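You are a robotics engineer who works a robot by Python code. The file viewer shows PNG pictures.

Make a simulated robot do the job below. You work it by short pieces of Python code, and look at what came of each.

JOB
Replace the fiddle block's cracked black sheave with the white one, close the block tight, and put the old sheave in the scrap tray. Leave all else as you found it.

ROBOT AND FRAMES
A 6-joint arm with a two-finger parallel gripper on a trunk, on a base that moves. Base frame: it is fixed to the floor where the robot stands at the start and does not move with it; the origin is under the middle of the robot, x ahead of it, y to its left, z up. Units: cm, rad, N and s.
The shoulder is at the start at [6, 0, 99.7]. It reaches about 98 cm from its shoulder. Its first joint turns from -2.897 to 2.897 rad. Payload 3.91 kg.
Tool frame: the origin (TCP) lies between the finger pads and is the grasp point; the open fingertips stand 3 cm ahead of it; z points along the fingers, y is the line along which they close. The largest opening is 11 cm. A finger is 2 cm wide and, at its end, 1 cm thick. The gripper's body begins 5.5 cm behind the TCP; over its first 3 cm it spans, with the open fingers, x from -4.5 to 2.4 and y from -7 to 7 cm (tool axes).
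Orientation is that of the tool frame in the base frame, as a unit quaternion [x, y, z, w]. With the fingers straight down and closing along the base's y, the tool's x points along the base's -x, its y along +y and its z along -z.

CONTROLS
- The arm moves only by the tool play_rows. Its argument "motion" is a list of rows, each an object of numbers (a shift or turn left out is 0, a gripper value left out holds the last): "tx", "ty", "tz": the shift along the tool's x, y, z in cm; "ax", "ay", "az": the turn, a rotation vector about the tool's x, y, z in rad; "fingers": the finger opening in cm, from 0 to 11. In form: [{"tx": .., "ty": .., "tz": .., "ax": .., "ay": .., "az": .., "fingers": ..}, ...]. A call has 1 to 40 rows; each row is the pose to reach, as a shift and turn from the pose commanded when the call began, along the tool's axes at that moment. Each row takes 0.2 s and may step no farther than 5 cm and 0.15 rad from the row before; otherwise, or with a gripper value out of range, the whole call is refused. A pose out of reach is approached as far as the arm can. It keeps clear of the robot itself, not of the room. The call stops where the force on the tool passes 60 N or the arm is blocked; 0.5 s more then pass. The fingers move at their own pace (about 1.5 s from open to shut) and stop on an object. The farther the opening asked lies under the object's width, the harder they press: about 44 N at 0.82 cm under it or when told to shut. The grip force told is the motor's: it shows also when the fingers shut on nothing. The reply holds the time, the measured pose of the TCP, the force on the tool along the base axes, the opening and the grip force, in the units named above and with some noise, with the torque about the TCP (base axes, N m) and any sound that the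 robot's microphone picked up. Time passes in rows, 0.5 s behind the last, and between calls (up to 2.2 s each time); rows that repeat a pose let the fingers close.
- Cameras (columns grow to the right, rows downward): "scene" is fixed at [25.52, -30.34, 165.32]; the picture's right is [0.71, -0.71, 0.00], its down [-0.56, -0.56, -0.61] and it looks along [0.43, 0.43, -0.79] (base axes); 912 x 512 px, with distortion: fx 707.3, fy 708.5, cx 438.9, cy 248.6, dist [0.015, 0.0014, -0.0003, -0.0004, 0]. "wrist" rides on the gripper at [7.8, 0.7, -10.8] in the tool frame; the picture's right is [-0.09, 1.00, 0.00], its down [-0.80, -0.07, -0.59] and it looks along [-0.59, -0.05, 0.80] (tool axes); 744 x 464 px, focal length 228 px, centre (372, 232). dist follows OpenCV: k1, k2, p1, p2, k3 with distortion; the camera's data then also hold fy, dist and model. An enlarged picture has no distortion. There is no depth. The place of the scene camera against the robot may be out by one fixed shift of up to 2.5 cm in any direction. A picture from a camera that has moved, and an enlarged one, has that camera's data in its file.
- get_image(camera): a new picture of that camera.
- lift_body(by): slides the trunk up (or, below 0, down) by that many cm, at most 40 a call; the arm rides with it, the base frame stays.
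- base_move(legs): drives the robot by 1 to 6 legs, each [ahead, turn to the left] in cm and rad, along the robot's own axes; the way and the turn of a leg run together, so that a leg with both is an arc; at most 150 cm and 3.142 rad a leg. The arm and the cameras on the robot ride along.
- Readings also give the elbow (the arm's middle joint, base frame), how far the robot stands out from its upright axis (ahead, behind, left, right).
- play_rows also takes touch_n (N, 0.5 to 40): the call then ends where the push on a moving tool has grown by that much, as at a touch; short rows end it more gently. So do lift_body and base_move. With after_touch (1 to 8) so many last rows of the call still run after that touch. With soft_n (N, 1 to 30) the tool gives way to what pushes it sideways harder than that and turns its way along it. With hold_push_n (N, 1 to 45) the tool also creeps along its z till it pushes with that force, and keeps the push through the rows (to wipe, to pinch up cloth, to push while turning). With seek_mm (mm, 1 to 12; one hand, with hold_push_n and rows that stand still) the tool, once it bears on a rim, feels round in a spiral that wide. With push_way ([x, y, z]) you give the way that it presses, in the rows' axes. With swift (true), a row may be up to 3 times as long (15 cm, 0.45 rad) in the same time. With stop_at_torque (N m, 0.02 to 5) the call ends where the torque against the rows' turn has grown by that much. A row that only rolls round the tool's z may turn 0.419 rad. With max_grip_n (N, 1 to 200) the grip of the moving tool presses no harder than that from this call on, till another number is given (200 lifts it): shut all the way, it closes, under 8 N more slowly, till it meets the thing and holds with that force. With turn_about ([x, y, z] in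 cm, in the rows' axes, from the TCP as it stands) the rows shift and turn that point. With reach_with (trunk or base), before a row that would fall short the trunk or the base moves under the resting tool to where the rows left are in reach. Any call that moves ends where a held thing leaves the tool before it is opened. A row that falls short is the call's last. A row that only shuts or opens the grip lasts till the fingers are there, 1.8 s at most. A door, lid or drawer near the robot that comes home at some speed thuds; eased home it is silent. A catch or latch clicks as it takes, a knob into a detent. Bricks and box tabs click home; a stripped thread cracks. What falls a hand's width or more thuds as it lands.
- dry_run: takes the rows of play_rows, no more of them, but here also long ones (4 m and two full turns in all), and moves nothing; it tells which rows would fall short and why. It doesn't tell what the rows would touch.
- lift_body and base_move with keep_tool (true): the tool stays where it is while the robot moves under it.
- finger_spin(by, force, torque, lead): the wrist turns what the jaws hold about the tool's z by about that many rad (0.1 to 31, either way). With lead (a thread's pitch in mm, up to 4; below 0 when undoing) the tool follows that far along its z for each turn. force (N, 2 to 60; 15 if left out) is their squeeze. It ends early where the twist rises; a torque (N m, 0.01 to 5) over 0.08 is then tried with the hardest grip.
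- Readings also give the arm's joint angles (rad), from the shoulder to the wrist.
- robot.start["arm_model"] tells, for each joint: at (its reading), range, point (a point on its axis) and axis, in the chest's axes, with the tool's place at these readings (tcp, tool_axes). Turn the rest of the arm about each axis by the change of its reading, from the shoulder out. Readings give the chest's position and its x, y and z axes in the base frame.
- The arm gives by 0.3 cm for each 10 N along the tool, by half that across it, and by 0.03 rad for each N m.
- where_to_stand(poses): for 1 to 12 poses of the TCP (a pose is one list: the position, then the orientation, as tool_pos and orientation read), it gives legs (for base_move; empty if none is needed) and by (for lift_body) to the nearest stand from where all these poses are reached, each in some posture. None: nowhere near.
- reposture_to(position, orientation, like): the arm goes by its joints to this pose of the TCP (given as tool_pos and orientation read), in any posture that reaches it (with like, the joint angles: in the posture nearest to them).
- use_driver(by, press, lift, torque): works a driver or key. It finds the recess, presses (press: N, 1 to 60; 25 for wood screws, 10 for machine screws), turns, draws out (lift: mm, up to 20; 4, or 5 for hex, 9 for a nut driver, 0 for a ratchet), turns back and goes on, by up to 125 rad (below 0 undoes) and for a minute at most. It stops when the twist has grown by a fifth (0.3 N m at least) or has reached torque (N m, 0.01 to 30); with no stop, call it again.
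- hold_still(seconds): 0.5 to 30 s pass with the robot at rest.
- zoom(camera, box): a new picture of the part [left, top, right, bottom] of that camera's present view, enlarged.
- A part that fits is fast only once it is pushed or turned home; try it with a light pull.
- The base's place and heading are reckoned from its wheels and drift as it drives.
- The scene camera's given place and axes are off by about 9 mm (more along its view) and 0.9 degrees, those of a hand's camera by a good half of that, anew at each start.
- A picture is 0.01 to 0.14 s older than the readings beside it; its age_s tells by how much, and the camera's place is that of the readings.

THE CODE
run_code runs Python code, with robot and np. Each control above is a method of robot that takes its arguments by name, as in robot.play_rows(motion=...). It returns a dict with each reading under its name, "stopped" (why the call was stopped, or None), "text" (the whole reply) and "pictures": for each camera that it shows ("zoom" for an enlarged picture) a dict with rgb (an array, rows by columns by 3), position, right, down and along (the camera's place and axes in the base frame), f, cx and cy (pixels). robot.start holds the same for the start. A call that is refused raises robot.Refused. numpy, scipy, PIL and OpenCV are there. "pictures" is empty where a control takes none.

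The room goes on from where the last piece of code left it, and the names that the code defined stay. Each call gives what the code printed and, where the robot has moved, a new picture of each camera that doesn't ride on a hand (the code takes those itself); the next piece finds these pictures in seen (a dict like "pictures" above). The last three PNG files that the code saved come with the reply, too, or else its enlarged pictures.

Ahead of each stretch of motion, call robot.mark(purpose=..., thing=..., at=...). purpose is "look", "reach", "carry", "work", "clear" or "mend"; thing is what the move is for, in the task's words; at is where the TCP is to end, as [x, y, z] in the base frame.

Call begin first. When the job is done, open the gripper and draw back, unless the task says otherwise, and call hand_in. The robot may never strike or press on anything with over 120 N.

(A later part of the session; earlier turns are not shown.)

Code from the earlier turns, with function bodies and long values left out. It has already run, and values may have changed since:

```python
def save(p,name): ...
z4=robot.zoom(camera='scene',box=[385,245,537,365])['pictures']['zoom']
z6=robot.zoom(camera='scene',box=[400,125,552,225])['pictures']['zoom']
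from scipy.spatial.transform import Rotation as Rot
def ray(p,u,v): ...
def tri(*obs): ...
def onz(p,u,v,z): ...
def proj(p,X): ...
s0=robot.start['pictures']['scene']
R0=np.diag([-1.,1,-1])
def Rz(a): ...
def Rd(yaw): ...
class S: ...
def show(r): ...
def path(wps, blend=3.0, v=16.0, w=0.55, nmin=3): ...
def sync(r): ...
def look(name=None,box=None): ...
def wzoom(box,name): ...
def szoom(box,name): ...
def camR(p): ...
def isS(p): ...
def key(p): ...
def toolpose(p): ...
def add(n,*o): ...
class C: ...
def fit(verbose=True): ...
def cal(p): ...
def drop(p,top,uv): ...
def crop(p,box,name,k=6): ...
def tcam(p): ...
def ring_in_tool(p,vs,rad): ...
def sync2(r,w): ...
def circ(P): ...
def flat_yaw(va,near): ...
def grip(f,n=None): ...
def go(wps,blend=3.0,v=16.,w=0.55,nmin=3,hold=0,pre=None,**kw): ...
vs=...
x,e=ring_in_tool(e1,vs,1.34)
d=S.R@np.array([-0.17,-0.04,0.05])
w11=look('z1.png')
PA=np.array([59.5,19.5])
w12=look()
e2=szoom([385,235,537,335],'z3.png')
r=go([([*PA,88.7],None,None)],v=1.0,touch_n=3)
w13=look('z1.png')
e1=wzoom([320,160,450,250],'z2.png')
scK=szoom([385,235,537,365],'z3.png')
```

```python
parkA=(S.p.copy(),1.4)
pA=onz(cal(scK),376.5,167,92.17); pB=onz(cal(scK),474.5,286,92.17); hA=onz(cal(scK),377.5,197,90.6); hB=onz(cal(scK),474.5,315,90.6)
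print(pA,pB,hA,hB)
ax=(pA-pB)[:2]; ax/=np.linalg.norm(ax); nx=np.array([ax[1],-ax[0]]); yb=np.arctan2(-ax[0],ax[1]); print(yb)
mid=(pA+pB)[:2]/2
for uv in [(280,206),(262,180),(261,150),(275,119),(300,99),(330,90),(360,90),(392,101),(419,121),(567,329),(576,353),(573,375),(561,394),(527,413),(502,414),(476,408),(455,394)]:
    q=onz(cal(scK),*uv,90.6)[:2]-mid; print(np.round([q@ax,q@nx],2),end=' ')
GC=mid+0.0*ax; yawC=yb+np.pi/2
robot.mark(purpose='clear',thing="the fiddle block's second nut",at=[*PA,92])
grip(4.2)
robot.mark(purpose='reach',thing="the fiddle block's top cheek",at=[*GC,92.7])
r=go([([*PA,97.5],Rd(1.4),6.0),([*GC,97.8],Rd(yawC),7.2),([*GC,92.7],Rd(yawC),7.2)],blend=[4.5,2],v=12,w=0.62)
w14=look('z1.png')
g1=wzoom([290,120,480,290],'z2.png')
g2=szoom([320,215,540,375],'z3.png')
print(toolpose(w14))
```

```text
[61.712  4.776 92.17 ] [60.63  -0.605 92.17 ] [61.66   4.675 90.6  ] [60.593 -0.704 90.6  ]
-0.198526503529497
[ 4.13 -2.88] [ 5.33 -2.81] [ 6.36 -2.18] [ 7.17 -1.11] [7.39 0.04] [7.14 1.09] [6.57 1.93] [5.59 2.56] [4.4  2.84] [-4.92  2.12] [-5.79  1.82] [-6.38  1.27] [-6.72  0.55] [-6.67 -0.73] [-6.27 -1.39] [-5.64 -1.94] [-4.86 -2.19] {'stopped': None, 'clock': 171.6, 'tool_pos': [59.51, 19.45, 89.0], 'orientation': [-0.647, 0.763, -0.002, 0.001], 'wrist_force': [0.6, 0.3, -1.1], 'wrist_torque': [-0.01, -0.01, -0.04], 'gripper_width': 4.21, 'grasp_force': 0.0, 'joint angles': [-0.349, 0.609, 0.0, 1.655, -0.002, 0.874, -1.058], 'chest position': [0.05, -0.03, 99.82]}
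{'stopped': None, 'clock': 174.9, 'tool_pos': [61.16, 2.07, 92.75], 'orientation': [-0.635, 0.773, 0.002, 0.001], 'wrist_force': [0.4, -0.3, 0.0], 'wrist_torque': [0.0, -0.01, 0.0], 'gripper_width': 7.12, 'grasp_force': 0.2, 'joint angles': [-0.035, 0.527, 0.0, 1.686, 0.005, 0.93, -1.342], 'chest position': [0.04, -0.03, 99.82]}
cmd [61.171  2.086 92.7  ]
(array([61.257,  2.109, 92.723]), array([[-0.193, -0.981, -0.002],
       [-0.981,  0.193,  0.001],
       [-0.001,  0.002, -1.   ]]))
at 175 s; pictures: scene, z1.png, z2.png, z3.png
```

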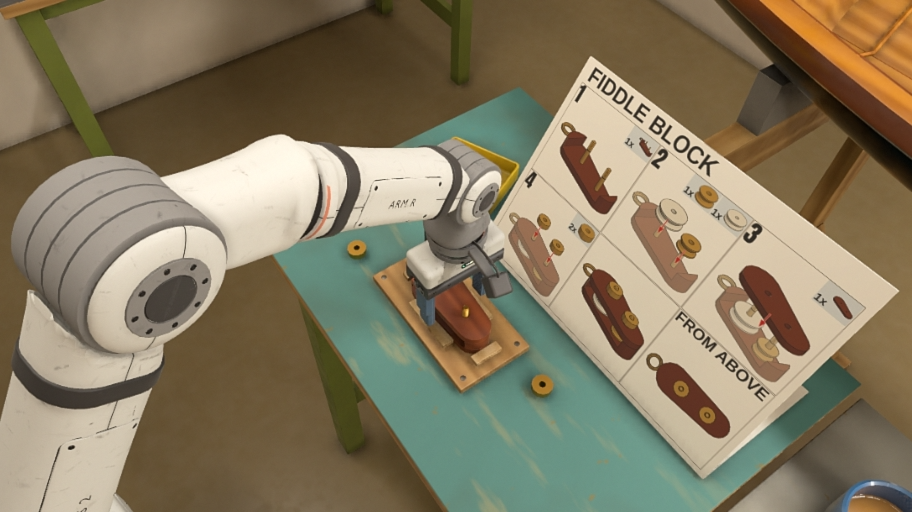

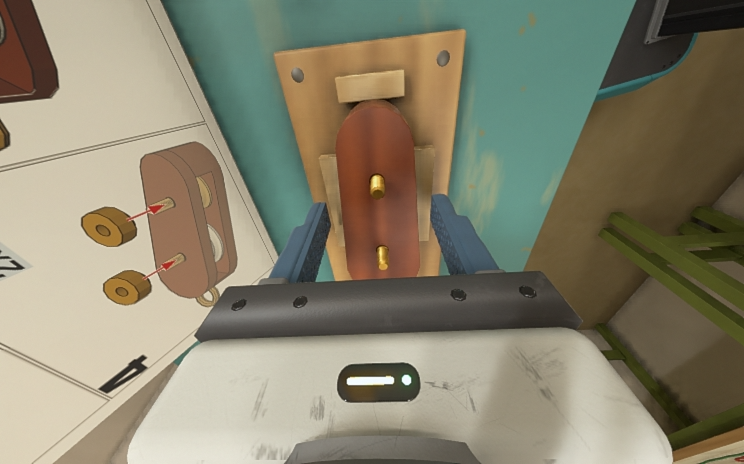

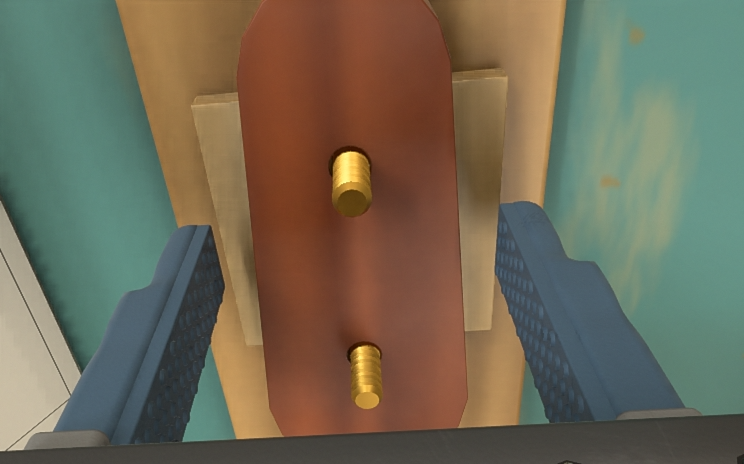

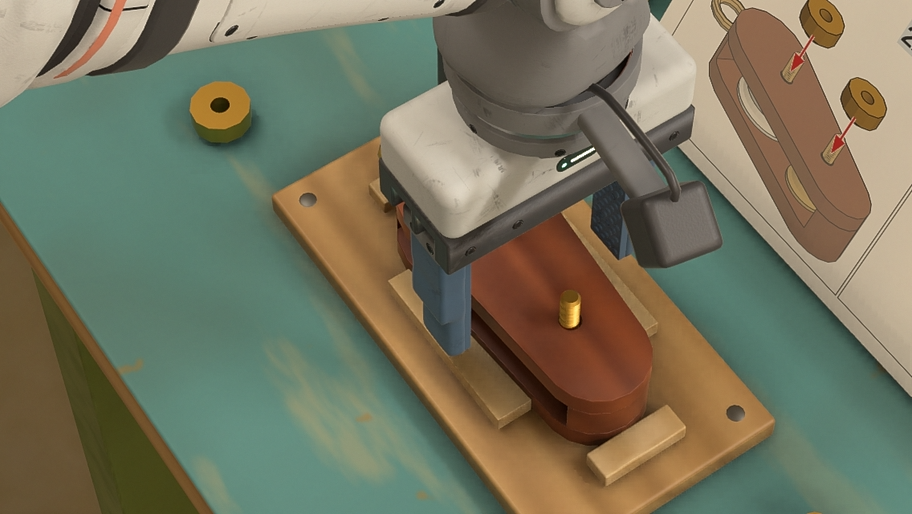

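```python
scA=g2
print('pins in tool',onz(tcam(g1),352,203,0.55),onz(tcam(g1),368,400,0.55))
print('holes in tool',onz(tcam(g1),350,163,2.12),onz(tcam(g1),365,354,2.12))
robot.mark(purpose='carry',thing="the fiddle block's top cheek",at=[53,-16.5,89])
grip(0,25)
cheek0=(S.p.copy(),S.R.copy())
g3=wzoom([315,160,445,280],'z1.png')
r=go([(S.p+[0,0,3.3],None,None)],v=2.0,touch_n=8)
w15=look()
g4=wzoom([315,160,445,280],'z2.png')
g5=szoom([385,235,537,365],'z3.png')
print(toolpose(w15))
```

```text
pins in tool [2.472 0.065 0.55 ] [-3.035  0.083  0.55 ]
holes in tool [2.663 0.046 2.12 ] [-2.844  0.056  2.12 ]
{'stopped': None, 'clock': 176.4, 'tool_pos': [61.18, 2.12, 92.73], 'orientation': [-0.635, 0.772, 0.0, 0.0], 'wrist_force': [-0.7, -0.1, 0.1], 'wrist_torque': [0.01, 0.03, -0.02], 'gripper_width': 5.12, 'grasp_force': 26.6, 'joint angles': [-0.038, 0.527, 0.0, 1.688, 0.0, 0.929, -1.339], 'chest position': [0.04, -0.03, 99.82]}
{'stopped': None, 'clock': 178.8, 'tool_pos': [61.1, 1.95, 95.86], 'orientation': [-0.635, 0.772, -0.001, 0.0], 'wrist_force': [0.0, 0.7, 0.2], 'wrist_torque': [-0.01, -0.05, 0.02], 'gripper_width': 5.12, 'grasp_force': 26.1, 'joint angles': [-0.037, 0.485, 0.0, 1.658, -0.002, 0.997, -1.339], 'chest position': [0.04, -0.03, 99.82]}
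cmd [61.171  2.086 96.   ]
(array([61.197,  1.914, 95.875]), array([[-0.193, -0.981,  0.001],
       [-0.981,  0.193, -0.002],
       [ 0.002, -0.002, -1.   ]]))
at 179 s; pictures: scene, z1.png, z2.png, z3.png
```

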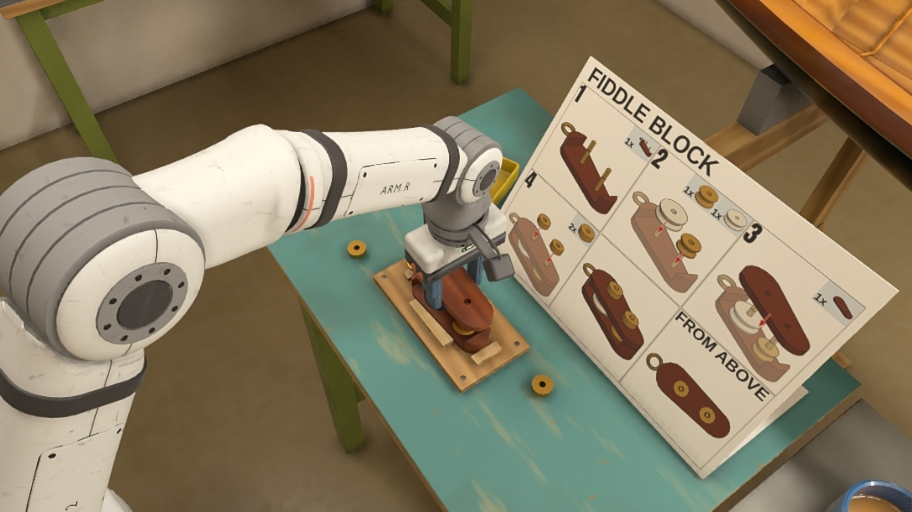

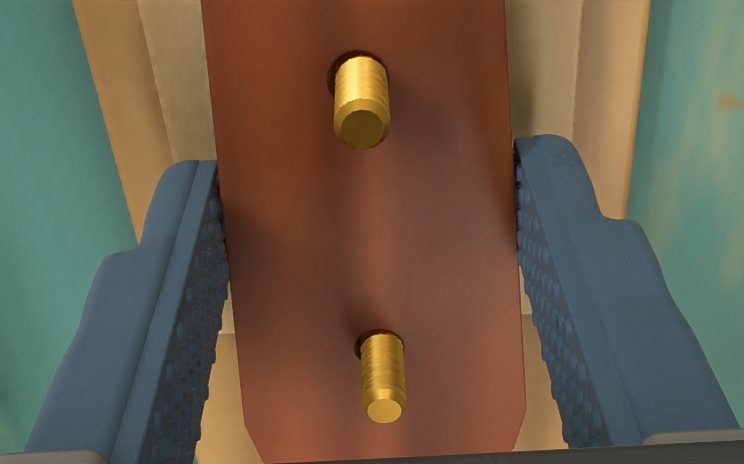

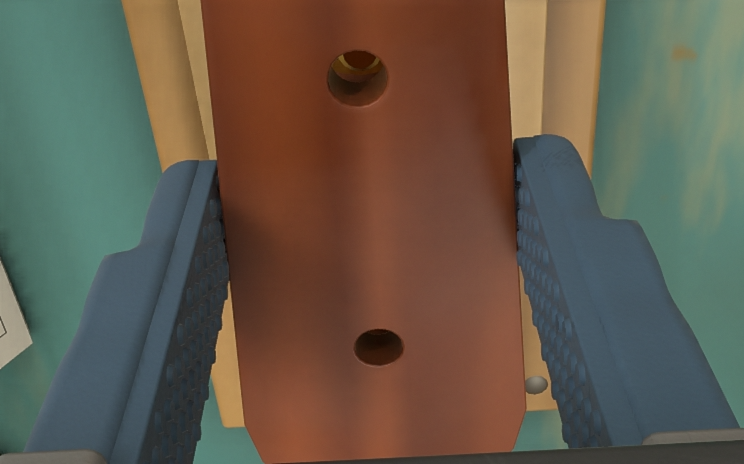

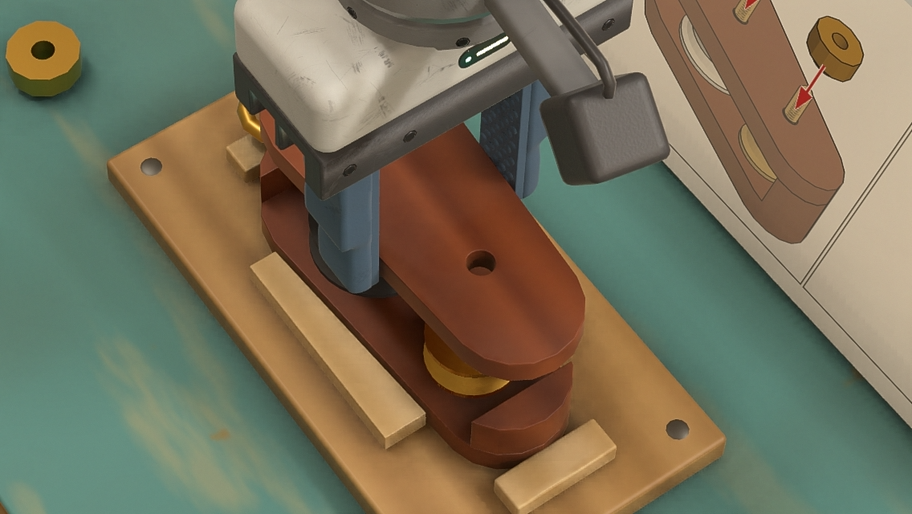

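```python
PC=np.array([52.8,-16.5])
r=go([(S.p+[-0.1,-0.2,1.6],None,None),([*PC,97.0],None,None),([*PC,89.7],None,None)],blend=[1,4],v=12)
r=go([([*PC,88.6],None,None)],v=1.0,touch_n=3)
w16=look('z1.png')
g6=wzoom([315,160,445,280],'z2.png')
scO=szoom([385,245,537,365],'z3.png')
print(toolpose(w16))
```

```text
{'stopped': None, 'clock': 182.0, 'tool_pos': [52.86, -16.7, 89.63], 'orientation': [-0.635, 0.772, -0.001, 0.0], 'wrist_force': [1.0, -0.4, 0.6], 'wrist_torque': [0.01, 0.01, 0.03], 'gripper_width': 5.12, 'grasp_force': 26.0, 'joint angles': [0.342, 0.457, 0.0, 1.909, -0.002, 0.773, -1.717], 'chest position': [0.05, -0.04, 99.82]}
cmd [ 52.8 -16.5  89.7]
{'stopped': "stopped in row 7: the force on the tool changed by as much as was asked; the commanded pose now lies on the row's line, as far along as the tool got", 'clock': 183.8, 'tool_pos': [52.86, -16.58, 89.07], 'orientation': [-0.635, 0.772, 0.0, -0.001], 'wrist_force': [0.0, 0.8, 0.5], 'wrist_torque': [0.04, 0.07, 0.02], 'gripper_width': 5.12, 'grasp_force': 25.9, 'joint angles': [0.339, 0.468, 0.0, 1.911, -0.002, 0.763, -1.716], 'chest position': [0.04, -0.03, 99.82]}
cmd [ 52.8  -16.5   89.07]
(array([ 52.831, -16.631,  88.932]), array([[-0.193, -0.981, -0.001],
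       [-0.981,  0.193, -0.005],
       [ 0.005,  0.   , -1.   ]]))
at 184 s; pictures: scene, z1.png, z2.png, z3.png
```

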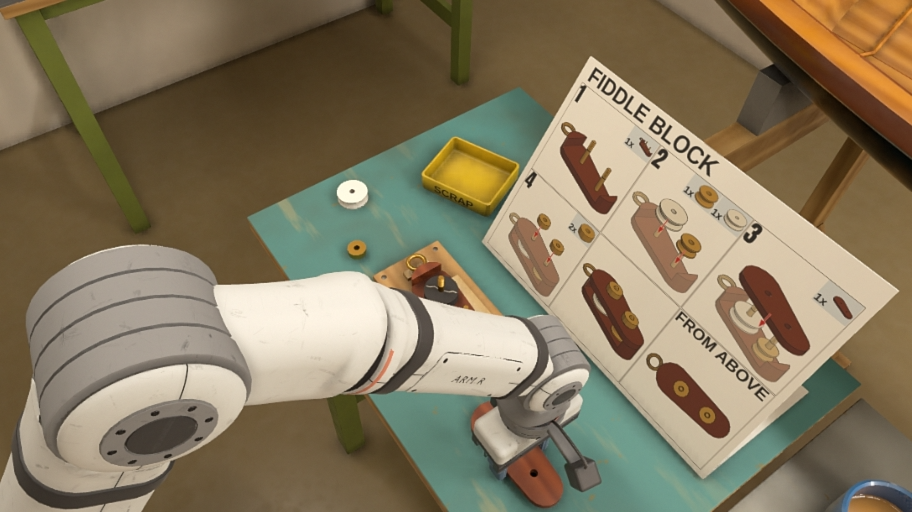

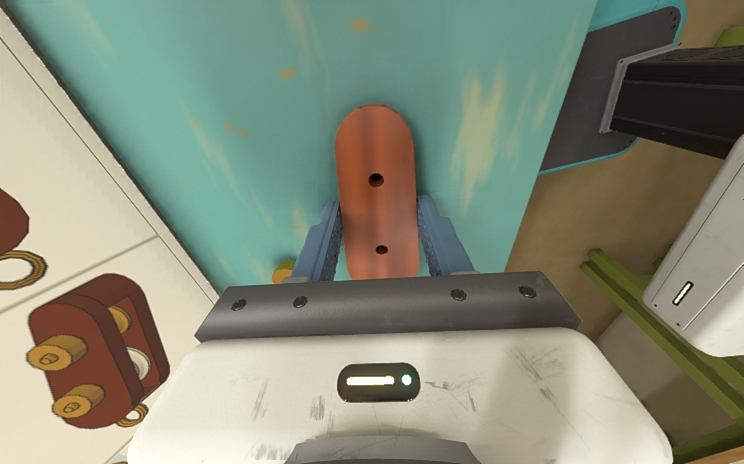

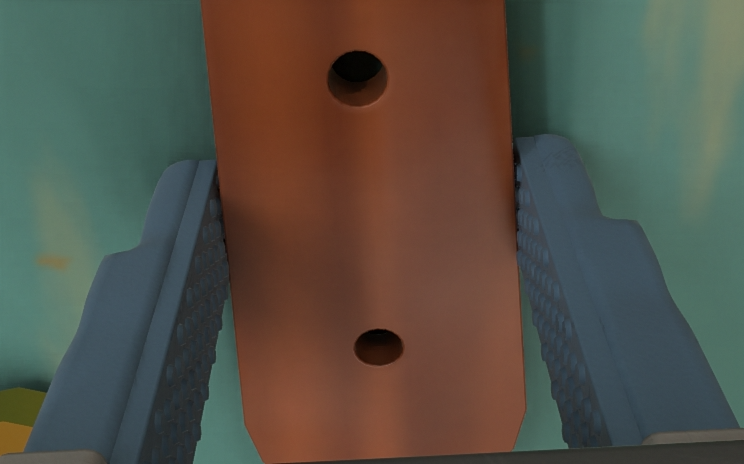

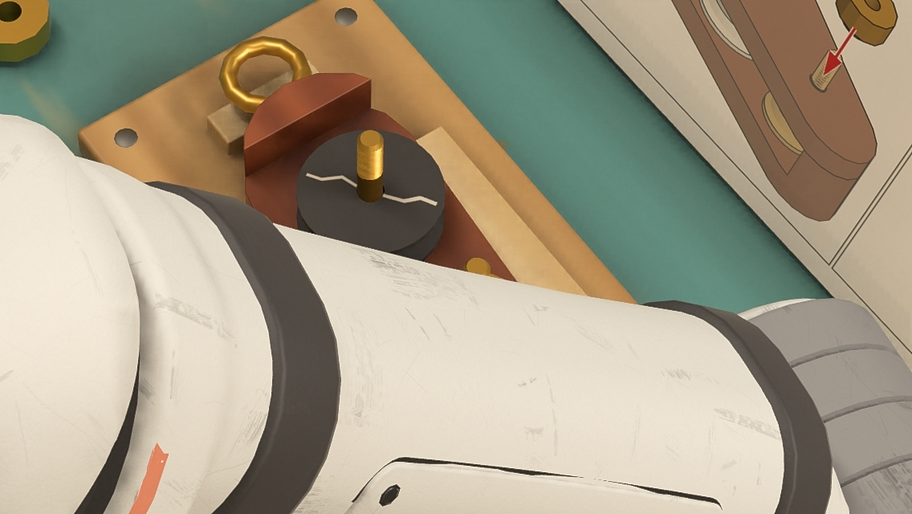

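```python
S.p[2]=89.0; parkC=(S.p.copy(),yawC)
pA=onz(cal(scO),370,138,92.17); print(pA, onz(cal(scO),370.5,191,89.52))
print('rail',drop(z4,onz(cal(z4),381,442,87.05),(381,428)))
robot.mark(purpose='clear',thing="the fiddle block's top cheek",at=[*PC,92])
grip(6.6)
GA=pA[:2]+[-0.02,0.03]
robot.mark(purpose='reach',thing="the cracked black sheave",at=[*GA,91.25])
r=go([([*PC,98.0],None,None),([*GA,98.0],None,None),([*GA,91.25],None,None)],blend=[4.5,2],v=12)
w17=look('z1.png')
h1=wzoom([315,160,445,280],'z2.png')
h2=szoom([385,245,537,365],'z3.png')
print(toolpose(w17))
```

```text
[61.721  4.779 92.17 ] [61.641  4.672 89.52 ]
rail 87.8934087073896
{'stopped': None, 'clock': 184.6, 'tool_pos': [52.88, -16.58, 89.07], 'orientation': [-0.635, 0.772, 0.0, -0.001], 'wrist_force': [0.6, -0.1, 0.7], 'wrist_torque': [-0.03, 0.04, -0.01], 'gripper_width': 6.6, 'grasp_force': 0.0, 'joint angles': [0.339, 0.468, 0.0, 1.911, -0.002, 0.763, -1.716], 'chest position': [0.04, -0.03, 99.82]}
{'stopped': None, 'clock': 188.7, 'tool_pos': [61.72, 4.84, 91.2], 'orientation': [-0.635, 0.772, 0.0, -0.001], 'wrist_force': [0.1, 0.1, 0.6], 'wrist_torque': [0.03, 0.0, 0.0], 'gripper_width': 6.6, 'grasp_force': 0.1, 'joint angles': [-0.086, 0.56, 0.0, 1.674, -0.002, 0.908, -1.29], 'chest position': [0.04, -0.03, 99.82]}
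cmd [61.701  4.809 91.25 ]
(array([61.698,  4.714, 91.234]), array([[-0.192, -0.981, -0.   ],
       [-0.981,  0.192, -0.003],
       [ 0.003, -0.001, -1.   ]]))
at 189 s; pictures: scene, z1.png, z2.png, z3.png
```

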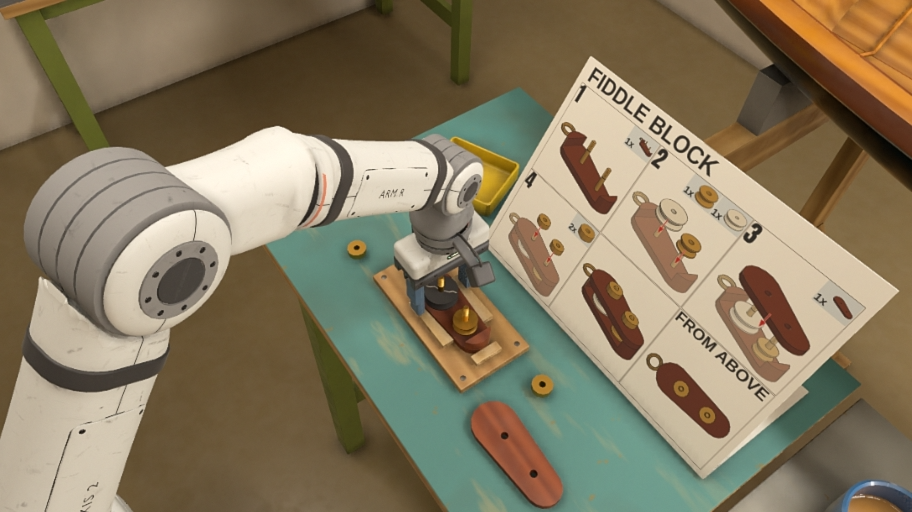

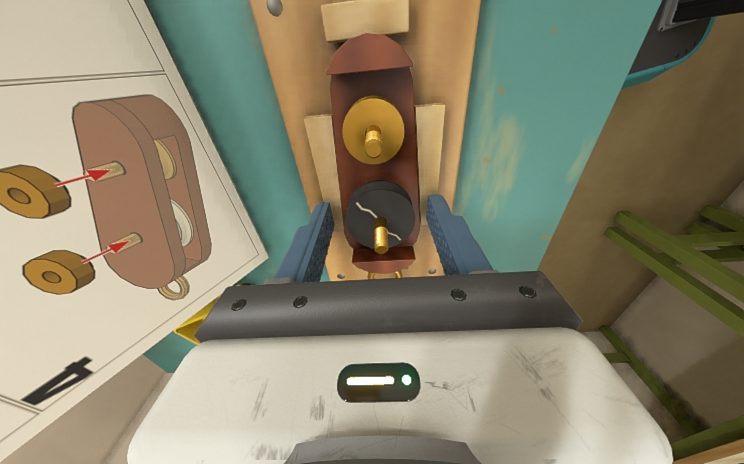

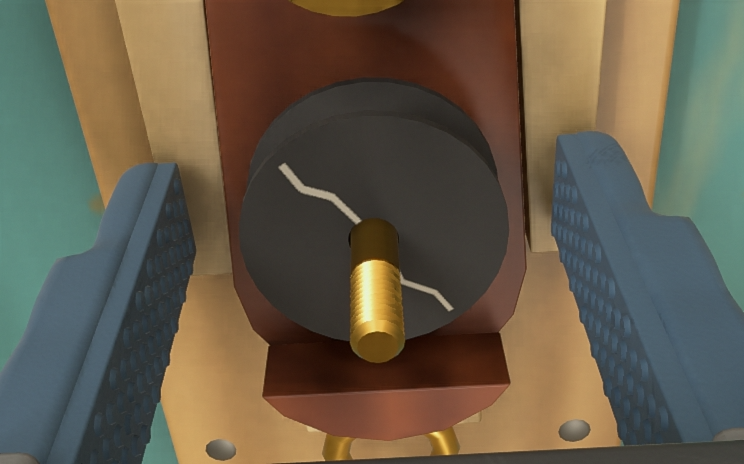

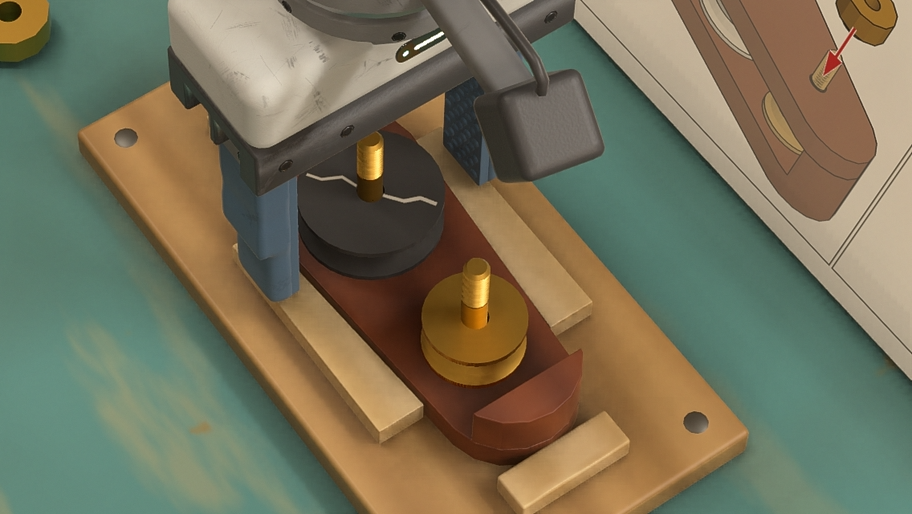

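```python
print('pin in tool',onz(tcam(h1),377,347,-0.94),onz(tcam(h1),374,239,1.7))
vs=[(375,115),(300,138),(255,185),(241,235),(260,290),(310,328),(440,327),(490,283),(509,225),(495,175),(450,131)]
print(ring_in_tool(h1,vs,2.3))
robot.mark(purpose='carry',thing="the cracked black sheave",at=[79,17.8,90])
grip(0,20)
sheave0=(S.p.copy(),S.R.copy())
h3=wzoom([315,160,445,280],'z1.png')
r=go([(S.p+[0,0,5.0],None,None)],v=2.4,touch_n=8)
w18=look()
h4=wzoom([315,160,445,280],'z2.png')
h5=szoom([385,245,537,365],'z3.png')
print(toolpose(w18))
b=onz(cal(z6),509,470,85.87); zr=drop(z6,b,(516,412)); print('rim',zr)
TR=np.array([onz(cal(z6),*uv,zr) for uv in ((175,252),(345,57),(681,200),(517,415))]); print(TR,TR.mean(0))
for nm,uv in dict(cardL=(484,242),cardR=(703,478)).items(): print(nm,onz(cal(s0),*uv,85.87))
def Rt(yaw,tilt): return Rz(yaw)@Rot.from_rotvec([0,-tilt,0]).as_matrix()@R0
for tilt in (0,0.08,0.15):
    rows,*_=path([([78.5,17.8,96],Rt(0.23,tilt),None),([79.3,18,89.5],Rt(0.23,tilt),None)])
    print(tilt,robot.dry_run(motion=rows)['text'])
```

```text
pin in tool [-0.246  0.067 -0.94 ] [-0.091  0.079  1.7  ]
(array([-0.207,  0.092,  1.887]), np.float64(0.04110424649019562))
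{'stopped': 'stopped in row 1: the held thing left the tool; the commanded pose is now the measured one', 'clock': 190.1, 'tool_pos': [61.7, 4.82, 91.19], 'orientation': [-0.635, 0.772, 0.0, -0.001], 'wrist_force': [-2.1, 0.1, 0.0], 'wrist_torque': [0.02, 0.02, 0.0], 'gripper_width': 4.6, 'grasp_force': 5.9, 'joint angles': [-0.086, 0.562, 0.0, 1.672, -0.002, 0.909, -1.292], 'chest position': [0.03, -0.03, 99.82]}
{'stopped': None, 'clock': 193.1, 'tool_pos': [61.75, 4.79, 95.99], 'orientation': [-0.635, 0.772, 0.0, -0.001], 'wrist_force': [-0.2, 0.4, -0.4], 'wrist_torque': [0.01, 0.05, 0.01], 'gripper_width': 4.51, 'grasp_force': 17.1, 'joint angles': [-0.086, 0.503, 0.0, 1.621, -0.002, 1.019, -1.292], 'chest position': [0.05, -0.03, 99.82]}
cmd [61.701  4.809 96.25 ]
(array([61.735,  4.626, 96.142]), array([[-0.193, -0.981, -0.003],
       [-0.981,  0.193, -0.004],
       [ 0.005,  0.003, -1.   ]]))
rim 88.44423120162942
[[74.978 21.922 88.444]
 [84.346 24.011 88.444]
 [86.981 12.731 88.444]
 [77.36  10.565 88.444]] [80.916 17.307 88.444]
cardL [73.623  7.74  85.87 ]
cardR [ 66.014 -33.23   85.87 ]
0 every row is in reach
0.08 every row is in reach
0.15 every row is in reach
at 193 s; pictures: scene, z1.png, z2.png, z3.png
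```

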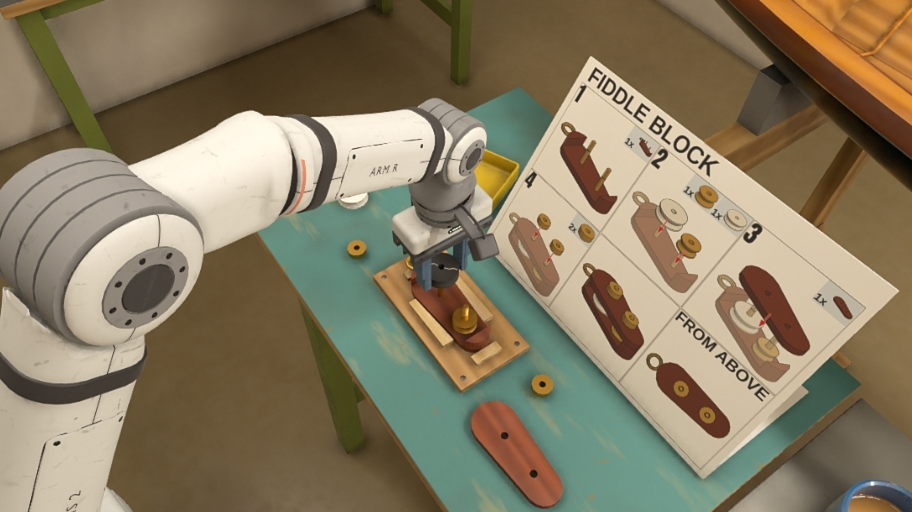

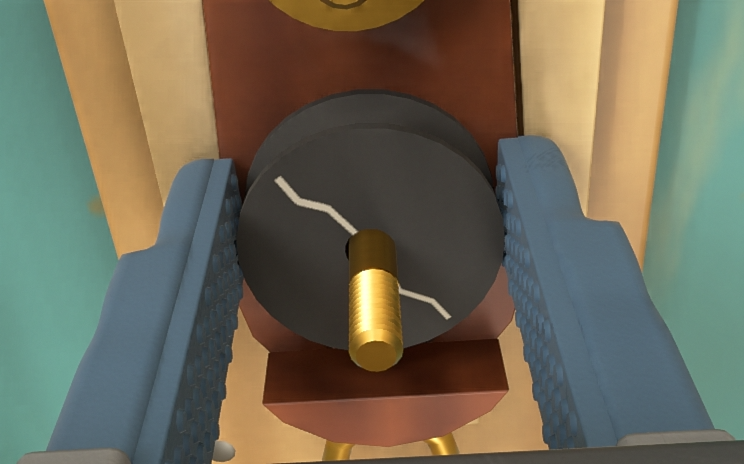

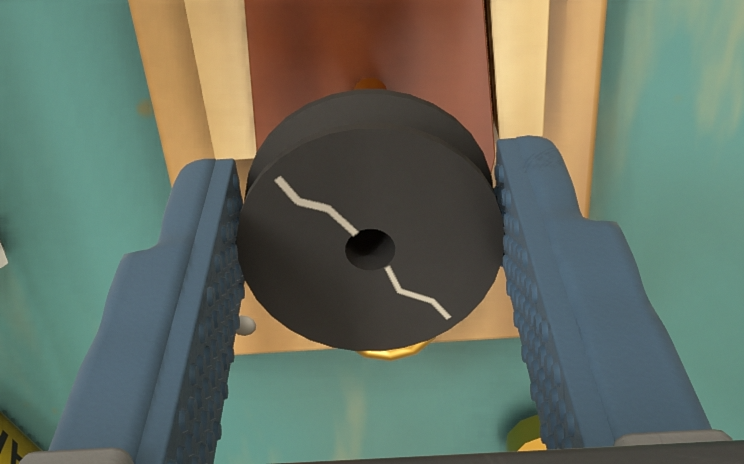

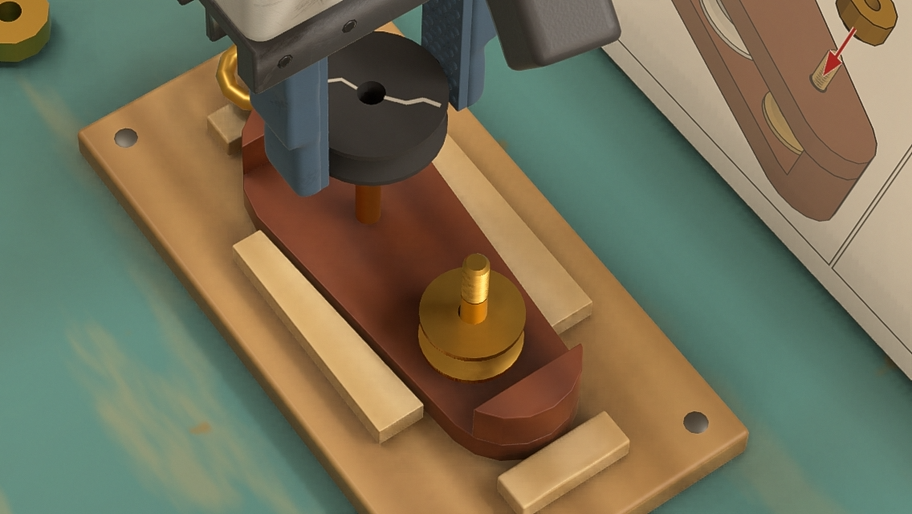

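```python
S.p=S.p+np.array([0.02,-0.07,-0.12])
PT=np.array([79.7,17.4]); RT=Rt(0.22,0.06)
r=go([(S.p+[0.1,0.2,1.0],None,None),([70,14,97.3],Rt(0.6,0.04),None),([PT[0]-.4,PT[1],95.5],RT,None),([*PT,90.2],RT,None)],blend=[0.8,5,2.5],v=12,w=0.6)
i1=szoom([390,90,590,240],'z1.png')
r=go([([*PT,88.9],None,None)],v=1.2,touch_n=3)
w19=look('z2.png')
scE=szoom([385,245,537,365],'z3.png')
print(toolpose(w19))
```

```text
{'stopped': None, 'clock': 196.6, 'tool_pos': [79.72, 17.42, 90.17], 'orientation': [-0.111, 0.993, 0.003, 0.028], 'wrist_force': [-0.7, 0.1, 0.6], 'wrist_torque': [0.02, 0.01, 0.0], 'gripper_width': 4.51, 'grasp_force': 16.9, 'joint angles': [-0.234, 1.11, 0.0, 0.653, -0.002, 1.321, 0.009], 'chest position': [0.06, -0.03, 99.82]}
cmd [79.7 17.4 90.2]
{'stopped': "stopped in row 7: the force on the tool changed by as much as was asked; the commanded pose now lies on the row's line, as far along as the tool got", 'clock': 198.4, 'tool_pos': [79.67, 17.49, 89.54], 'orientation': [-0.111, 0.993, 0.003, 0.028], 'wrist_force': [1.3, 0.6, 1.1], 'wrist_torque': [-0.04, 0.01, 0.01], 'gripper_width': 4.51, 'grasp_force': 17.0, 'joint angles': [-0.234, 1.115, 0.0, 0.661, -0.002, 1.309, 0.01], 'chest position': [0.05, -0.03, 99.82]}
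cmd [79.7  17.4  89.54]
(array([79.643, 17.473, 89.596]), array([[-0.973, -0.223,  0.051],
       [-0.223,  0.975,  0.011],
       [-0.053, -0.001, -0.999]]))
at 198 s; pictures: scene, z1.png, z2.png, z3.png
```

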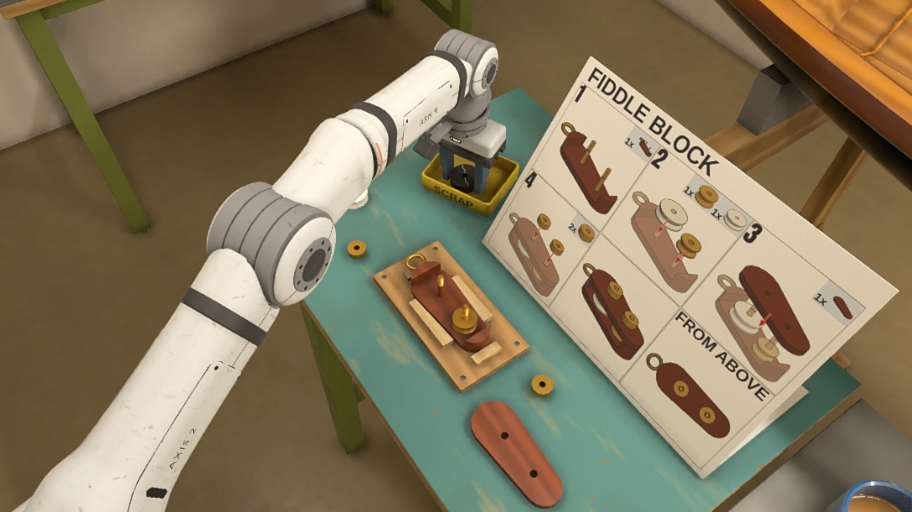

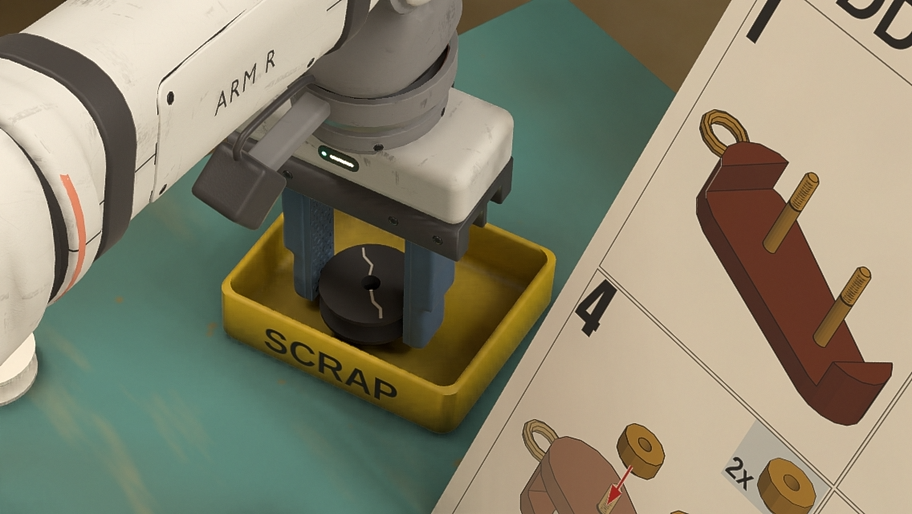

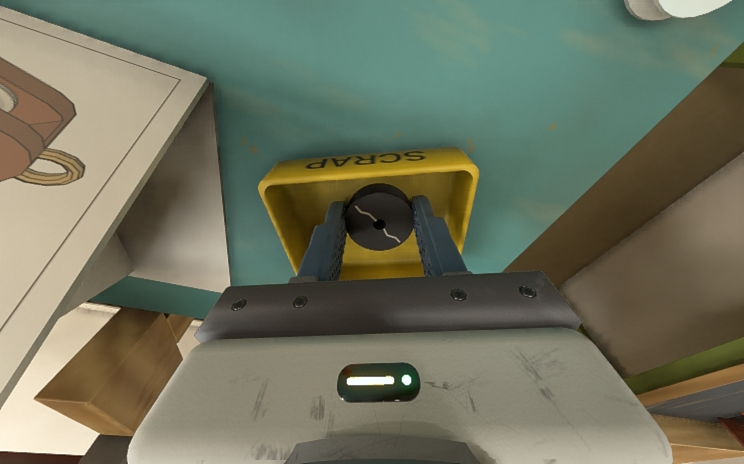

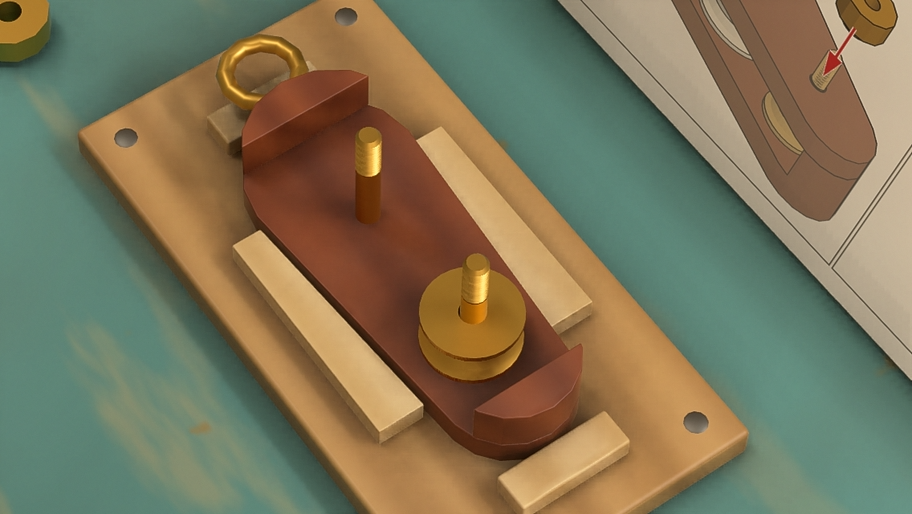

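```python
pA2=onz(cal(scE),368.5,135,92.17); pB2=onz(cal(scE),476,261.5,92.17); print(pA2,pB2,pA2-pA)
robot.mark(purpose='clear',thing="the cracked black sheave",at=[*PT,94])
grip(5.8)
W=C.X['white'][:2]
robot.mark(purpose='reach',thing="the white sheave",at=[*W,89.05])
r=go([([PT[0]-.4,PT[1],96.0],RT,5.8),([*W,95.0],Rd(yawC),6.4),([*W,89.05],Rd(yawC),6.4)],blend=[3,2],v=12,w=0.62)
w20=look('z1.png')
j1=wzoom([315,160,445,280],'z2.png')
j2=szoom([300,110,540,240],'z3.png')
print(toolpose(w20))
```

```text
[61.767  4.888 92.17 ] [60.77  -0.473 92.17 ] [0.046 0.109 0.   ]
{'stopped': None, 'clock': 198.9, 'tool_pos': [79.64, 17.6, 89.47], 'orientation': [-0.112, 0.993, 0.003, 0.028], 'wrist_force': [0.2, 0.8, -0.4], 'wrist_torque': [0.0, 0.01, 0.0], 'gripper_width': 5.81, 'grasp_force': 0.0, 'joint angles': [-0.236, 1.114, 0.0, 0.665, -0.002, 1.307, 0.01], 'chest position': [0.06, -0.03, 99.82]}
{'stopped': None, 'clock': 202.6, 'tool_pos': [65.91, 27.64, 89.09], 'orientation': [-0.635, 0.773, 0.0, 0.0], 'wrist_force': [0.1, -0.6, 1.2], 'wrist_torque': [0.02, 0.02, -0.02], 'gripper_width': 6.43, 'grasp_force': 0.1, 'joint angles': [-0.433, 0.817, 0.0, 1.264, 0.0, 1.063, -0.942], 'chest position': [0.05, -0.03, 99.82]}
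cmd [65.923 27.587 89.05 ]
(array([65.77 , 27.536, 89.015]), array([[-0.193, -0.981, -0.002],
       [-0.981,  0.193, -0.004],
       [ 0.004,  0.001, -1.   ]]))
at 203 s; pictures: scene, z1.png, z2.png, z3.png
```

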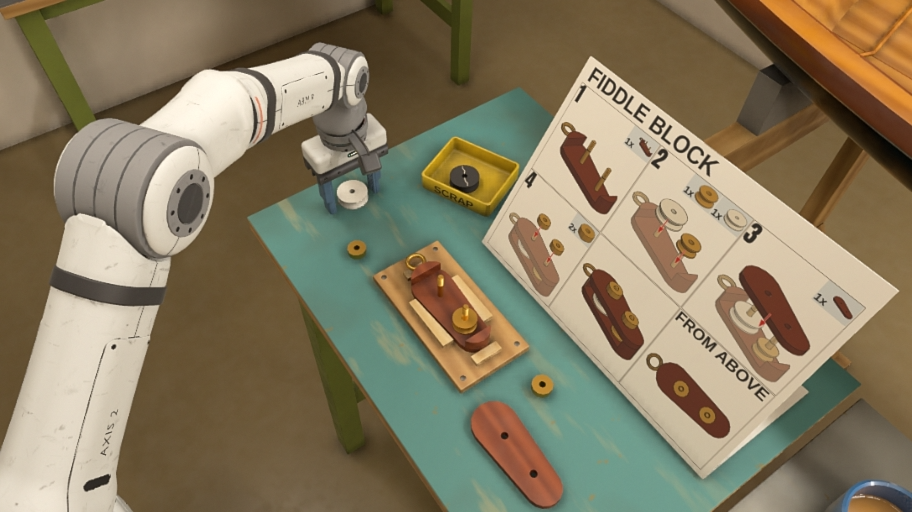

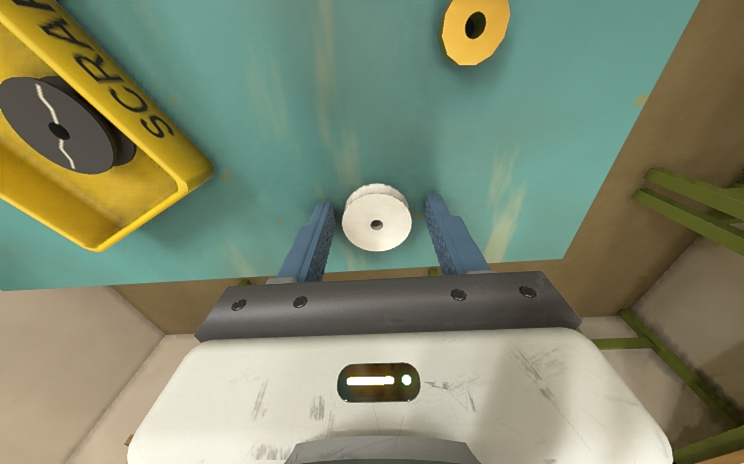

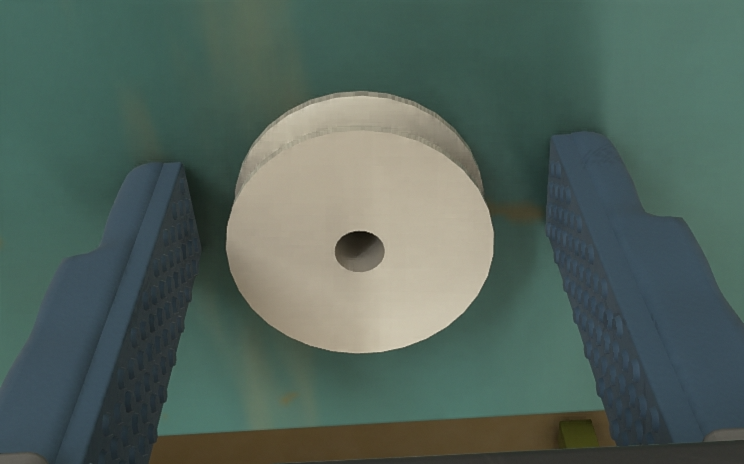

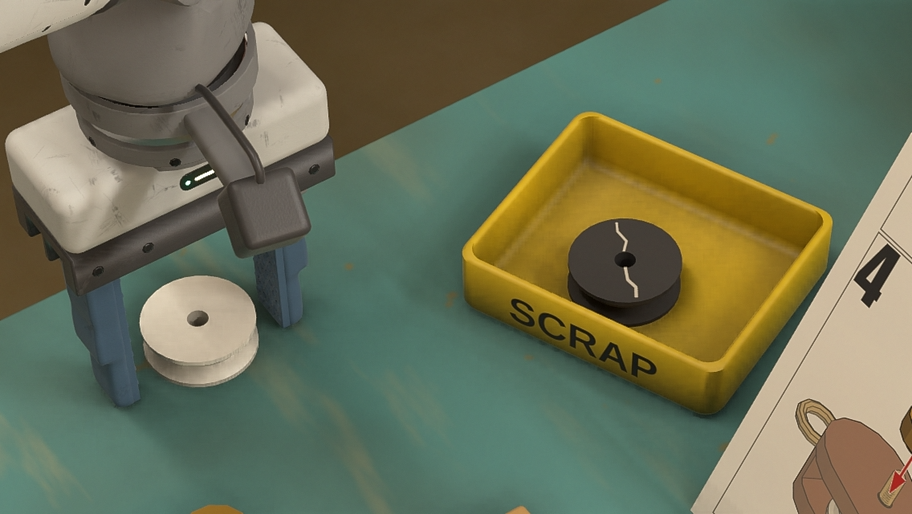

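```python
h=onz(tcam(j1),359.5,251,1.72); print(h)
d=S.R@np.array([h[0]+0.06,h[1],0.04])
r=go([(S.p+d,None,4.9)],nmin=3,max_grip_n=20)
grip(0,20)
w21=look()
j3=wzoom([315,160,445,280],'z2.png')
print(toolpose(w21))
```

```text
[-0.331 -0.185  1.72 ]
{'stopped': None, 'clock': 203.7, 'tool_pos': [65.97, 27.84, 89.03], 'orientation': [-0.634, 0.773, -0.002, 0.0], 'wrist_force': [0.2, -0.3, 0.1], 'wrist_torque': [0.03, -0.04, -0.03], 'gripper_width': 4.89, 'grasp_force': 0.0, 'joint angles': [-0.435, 0.824, 0.0, 1.251, -0.002, 1.068, -0.937], 'chest position': [0.04, -0.02, 99.82]}
cmd [66.157 27.816 89.01 ]
{'stopped': None, 'clock': 204.5, 'tool_pos': [65.98, 27.84, 89.03], 'orientation': [-0.634, 0.773, -0.001, -0.001], 'wrist_force': [-0.9, -0.3, 2.2], 'wrist_torque': [0.01, 0.08, -0.01], 'gripper_width': 4.44, 'grasp_force': 21.3, 'joint angles': [-0.435, 0.824, 0.0, 1.25, -0.002, 1.068, -0.937], 'chest position': [0.03, -0.03, 99.82]}
(array([65.99 , 27.874, 88.959]), array([[-0.197, -0.98 , -0.002],
       [-0.98 ,  0.197, -0.003],
       [ 0.004,  0.002, -1.   ]]))
at 205 s; pictures: scene, z2.png
```

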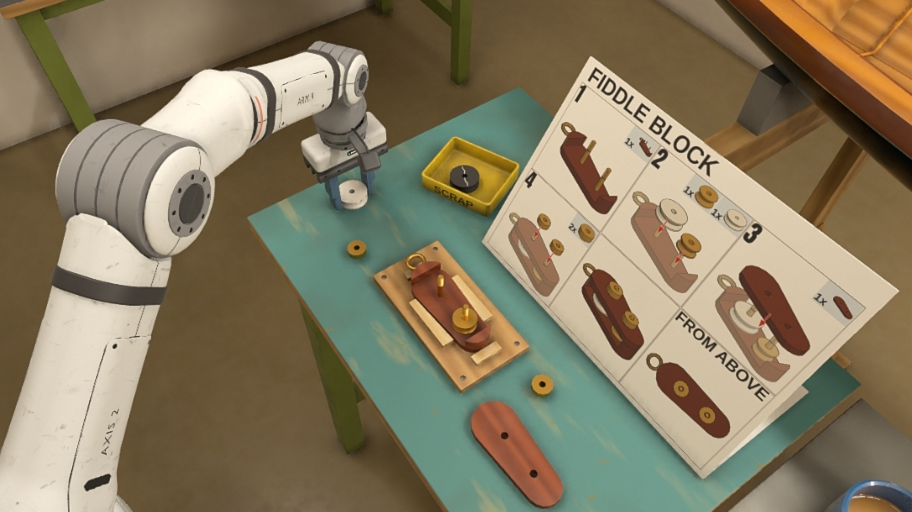

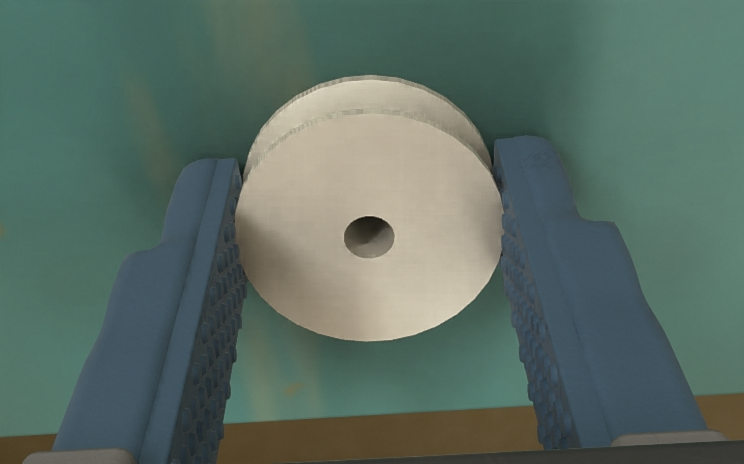

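```python
print(onz(tcam(j3),369,237,1.67))
robot.mark(purpose='carry',thing="the white sheave",at=[61.7,4.95,91.2])
T=np.array([61.70,4.97])
r=go([([*S.p[:2],98.0],None,None),([*T,98.3],None,None),([*T,96.0],None,None)],blend=[5,1.6],v=12)
w22=look('z1.png')
k1=wzoom([315,160,445,280],'z2.png')
k2=szoom([385,245,537,365],'z3.png')
k3=wzoom([300,40,450,190],'k3.png')
save(w22,'z1.png');save(k1,'z2.png');save(k2,'z3.png')
print(toolpose(w22))
```

```text
[-0.025 -0.002  1.67 ]
{'stopped': None, 'clock': 208.1, 'tool_pos': [61.67, 4.95, 95.96], 'orientation': [-0.634, 0.773, -0.001, -0.001], 'wrist_force': [-1.0, -0.5, -0.3], 'wrist_torque': [0.05, 0.01, 0.0], 'gripper_width': 4.44, 'grasp_force': 21.3, 'joint angles': [-0.089, 0.501, 0.0, 1.63, -0.002, 1.012, -1.283], 'chest position': [0.06, -0.02, 99.82]}
cmd [61.7   4.97 96.  ]
(array([61.68 ,  4.899, 95.978]), array([[-0.197, -0.98 , -0.001],
       [-0.98 ,  0.197, -0.004],
       [ 0.004,  0.   , -1.   ]]))
at 208 s; pictures: scene, z1.png, z2.png, z3.png
```

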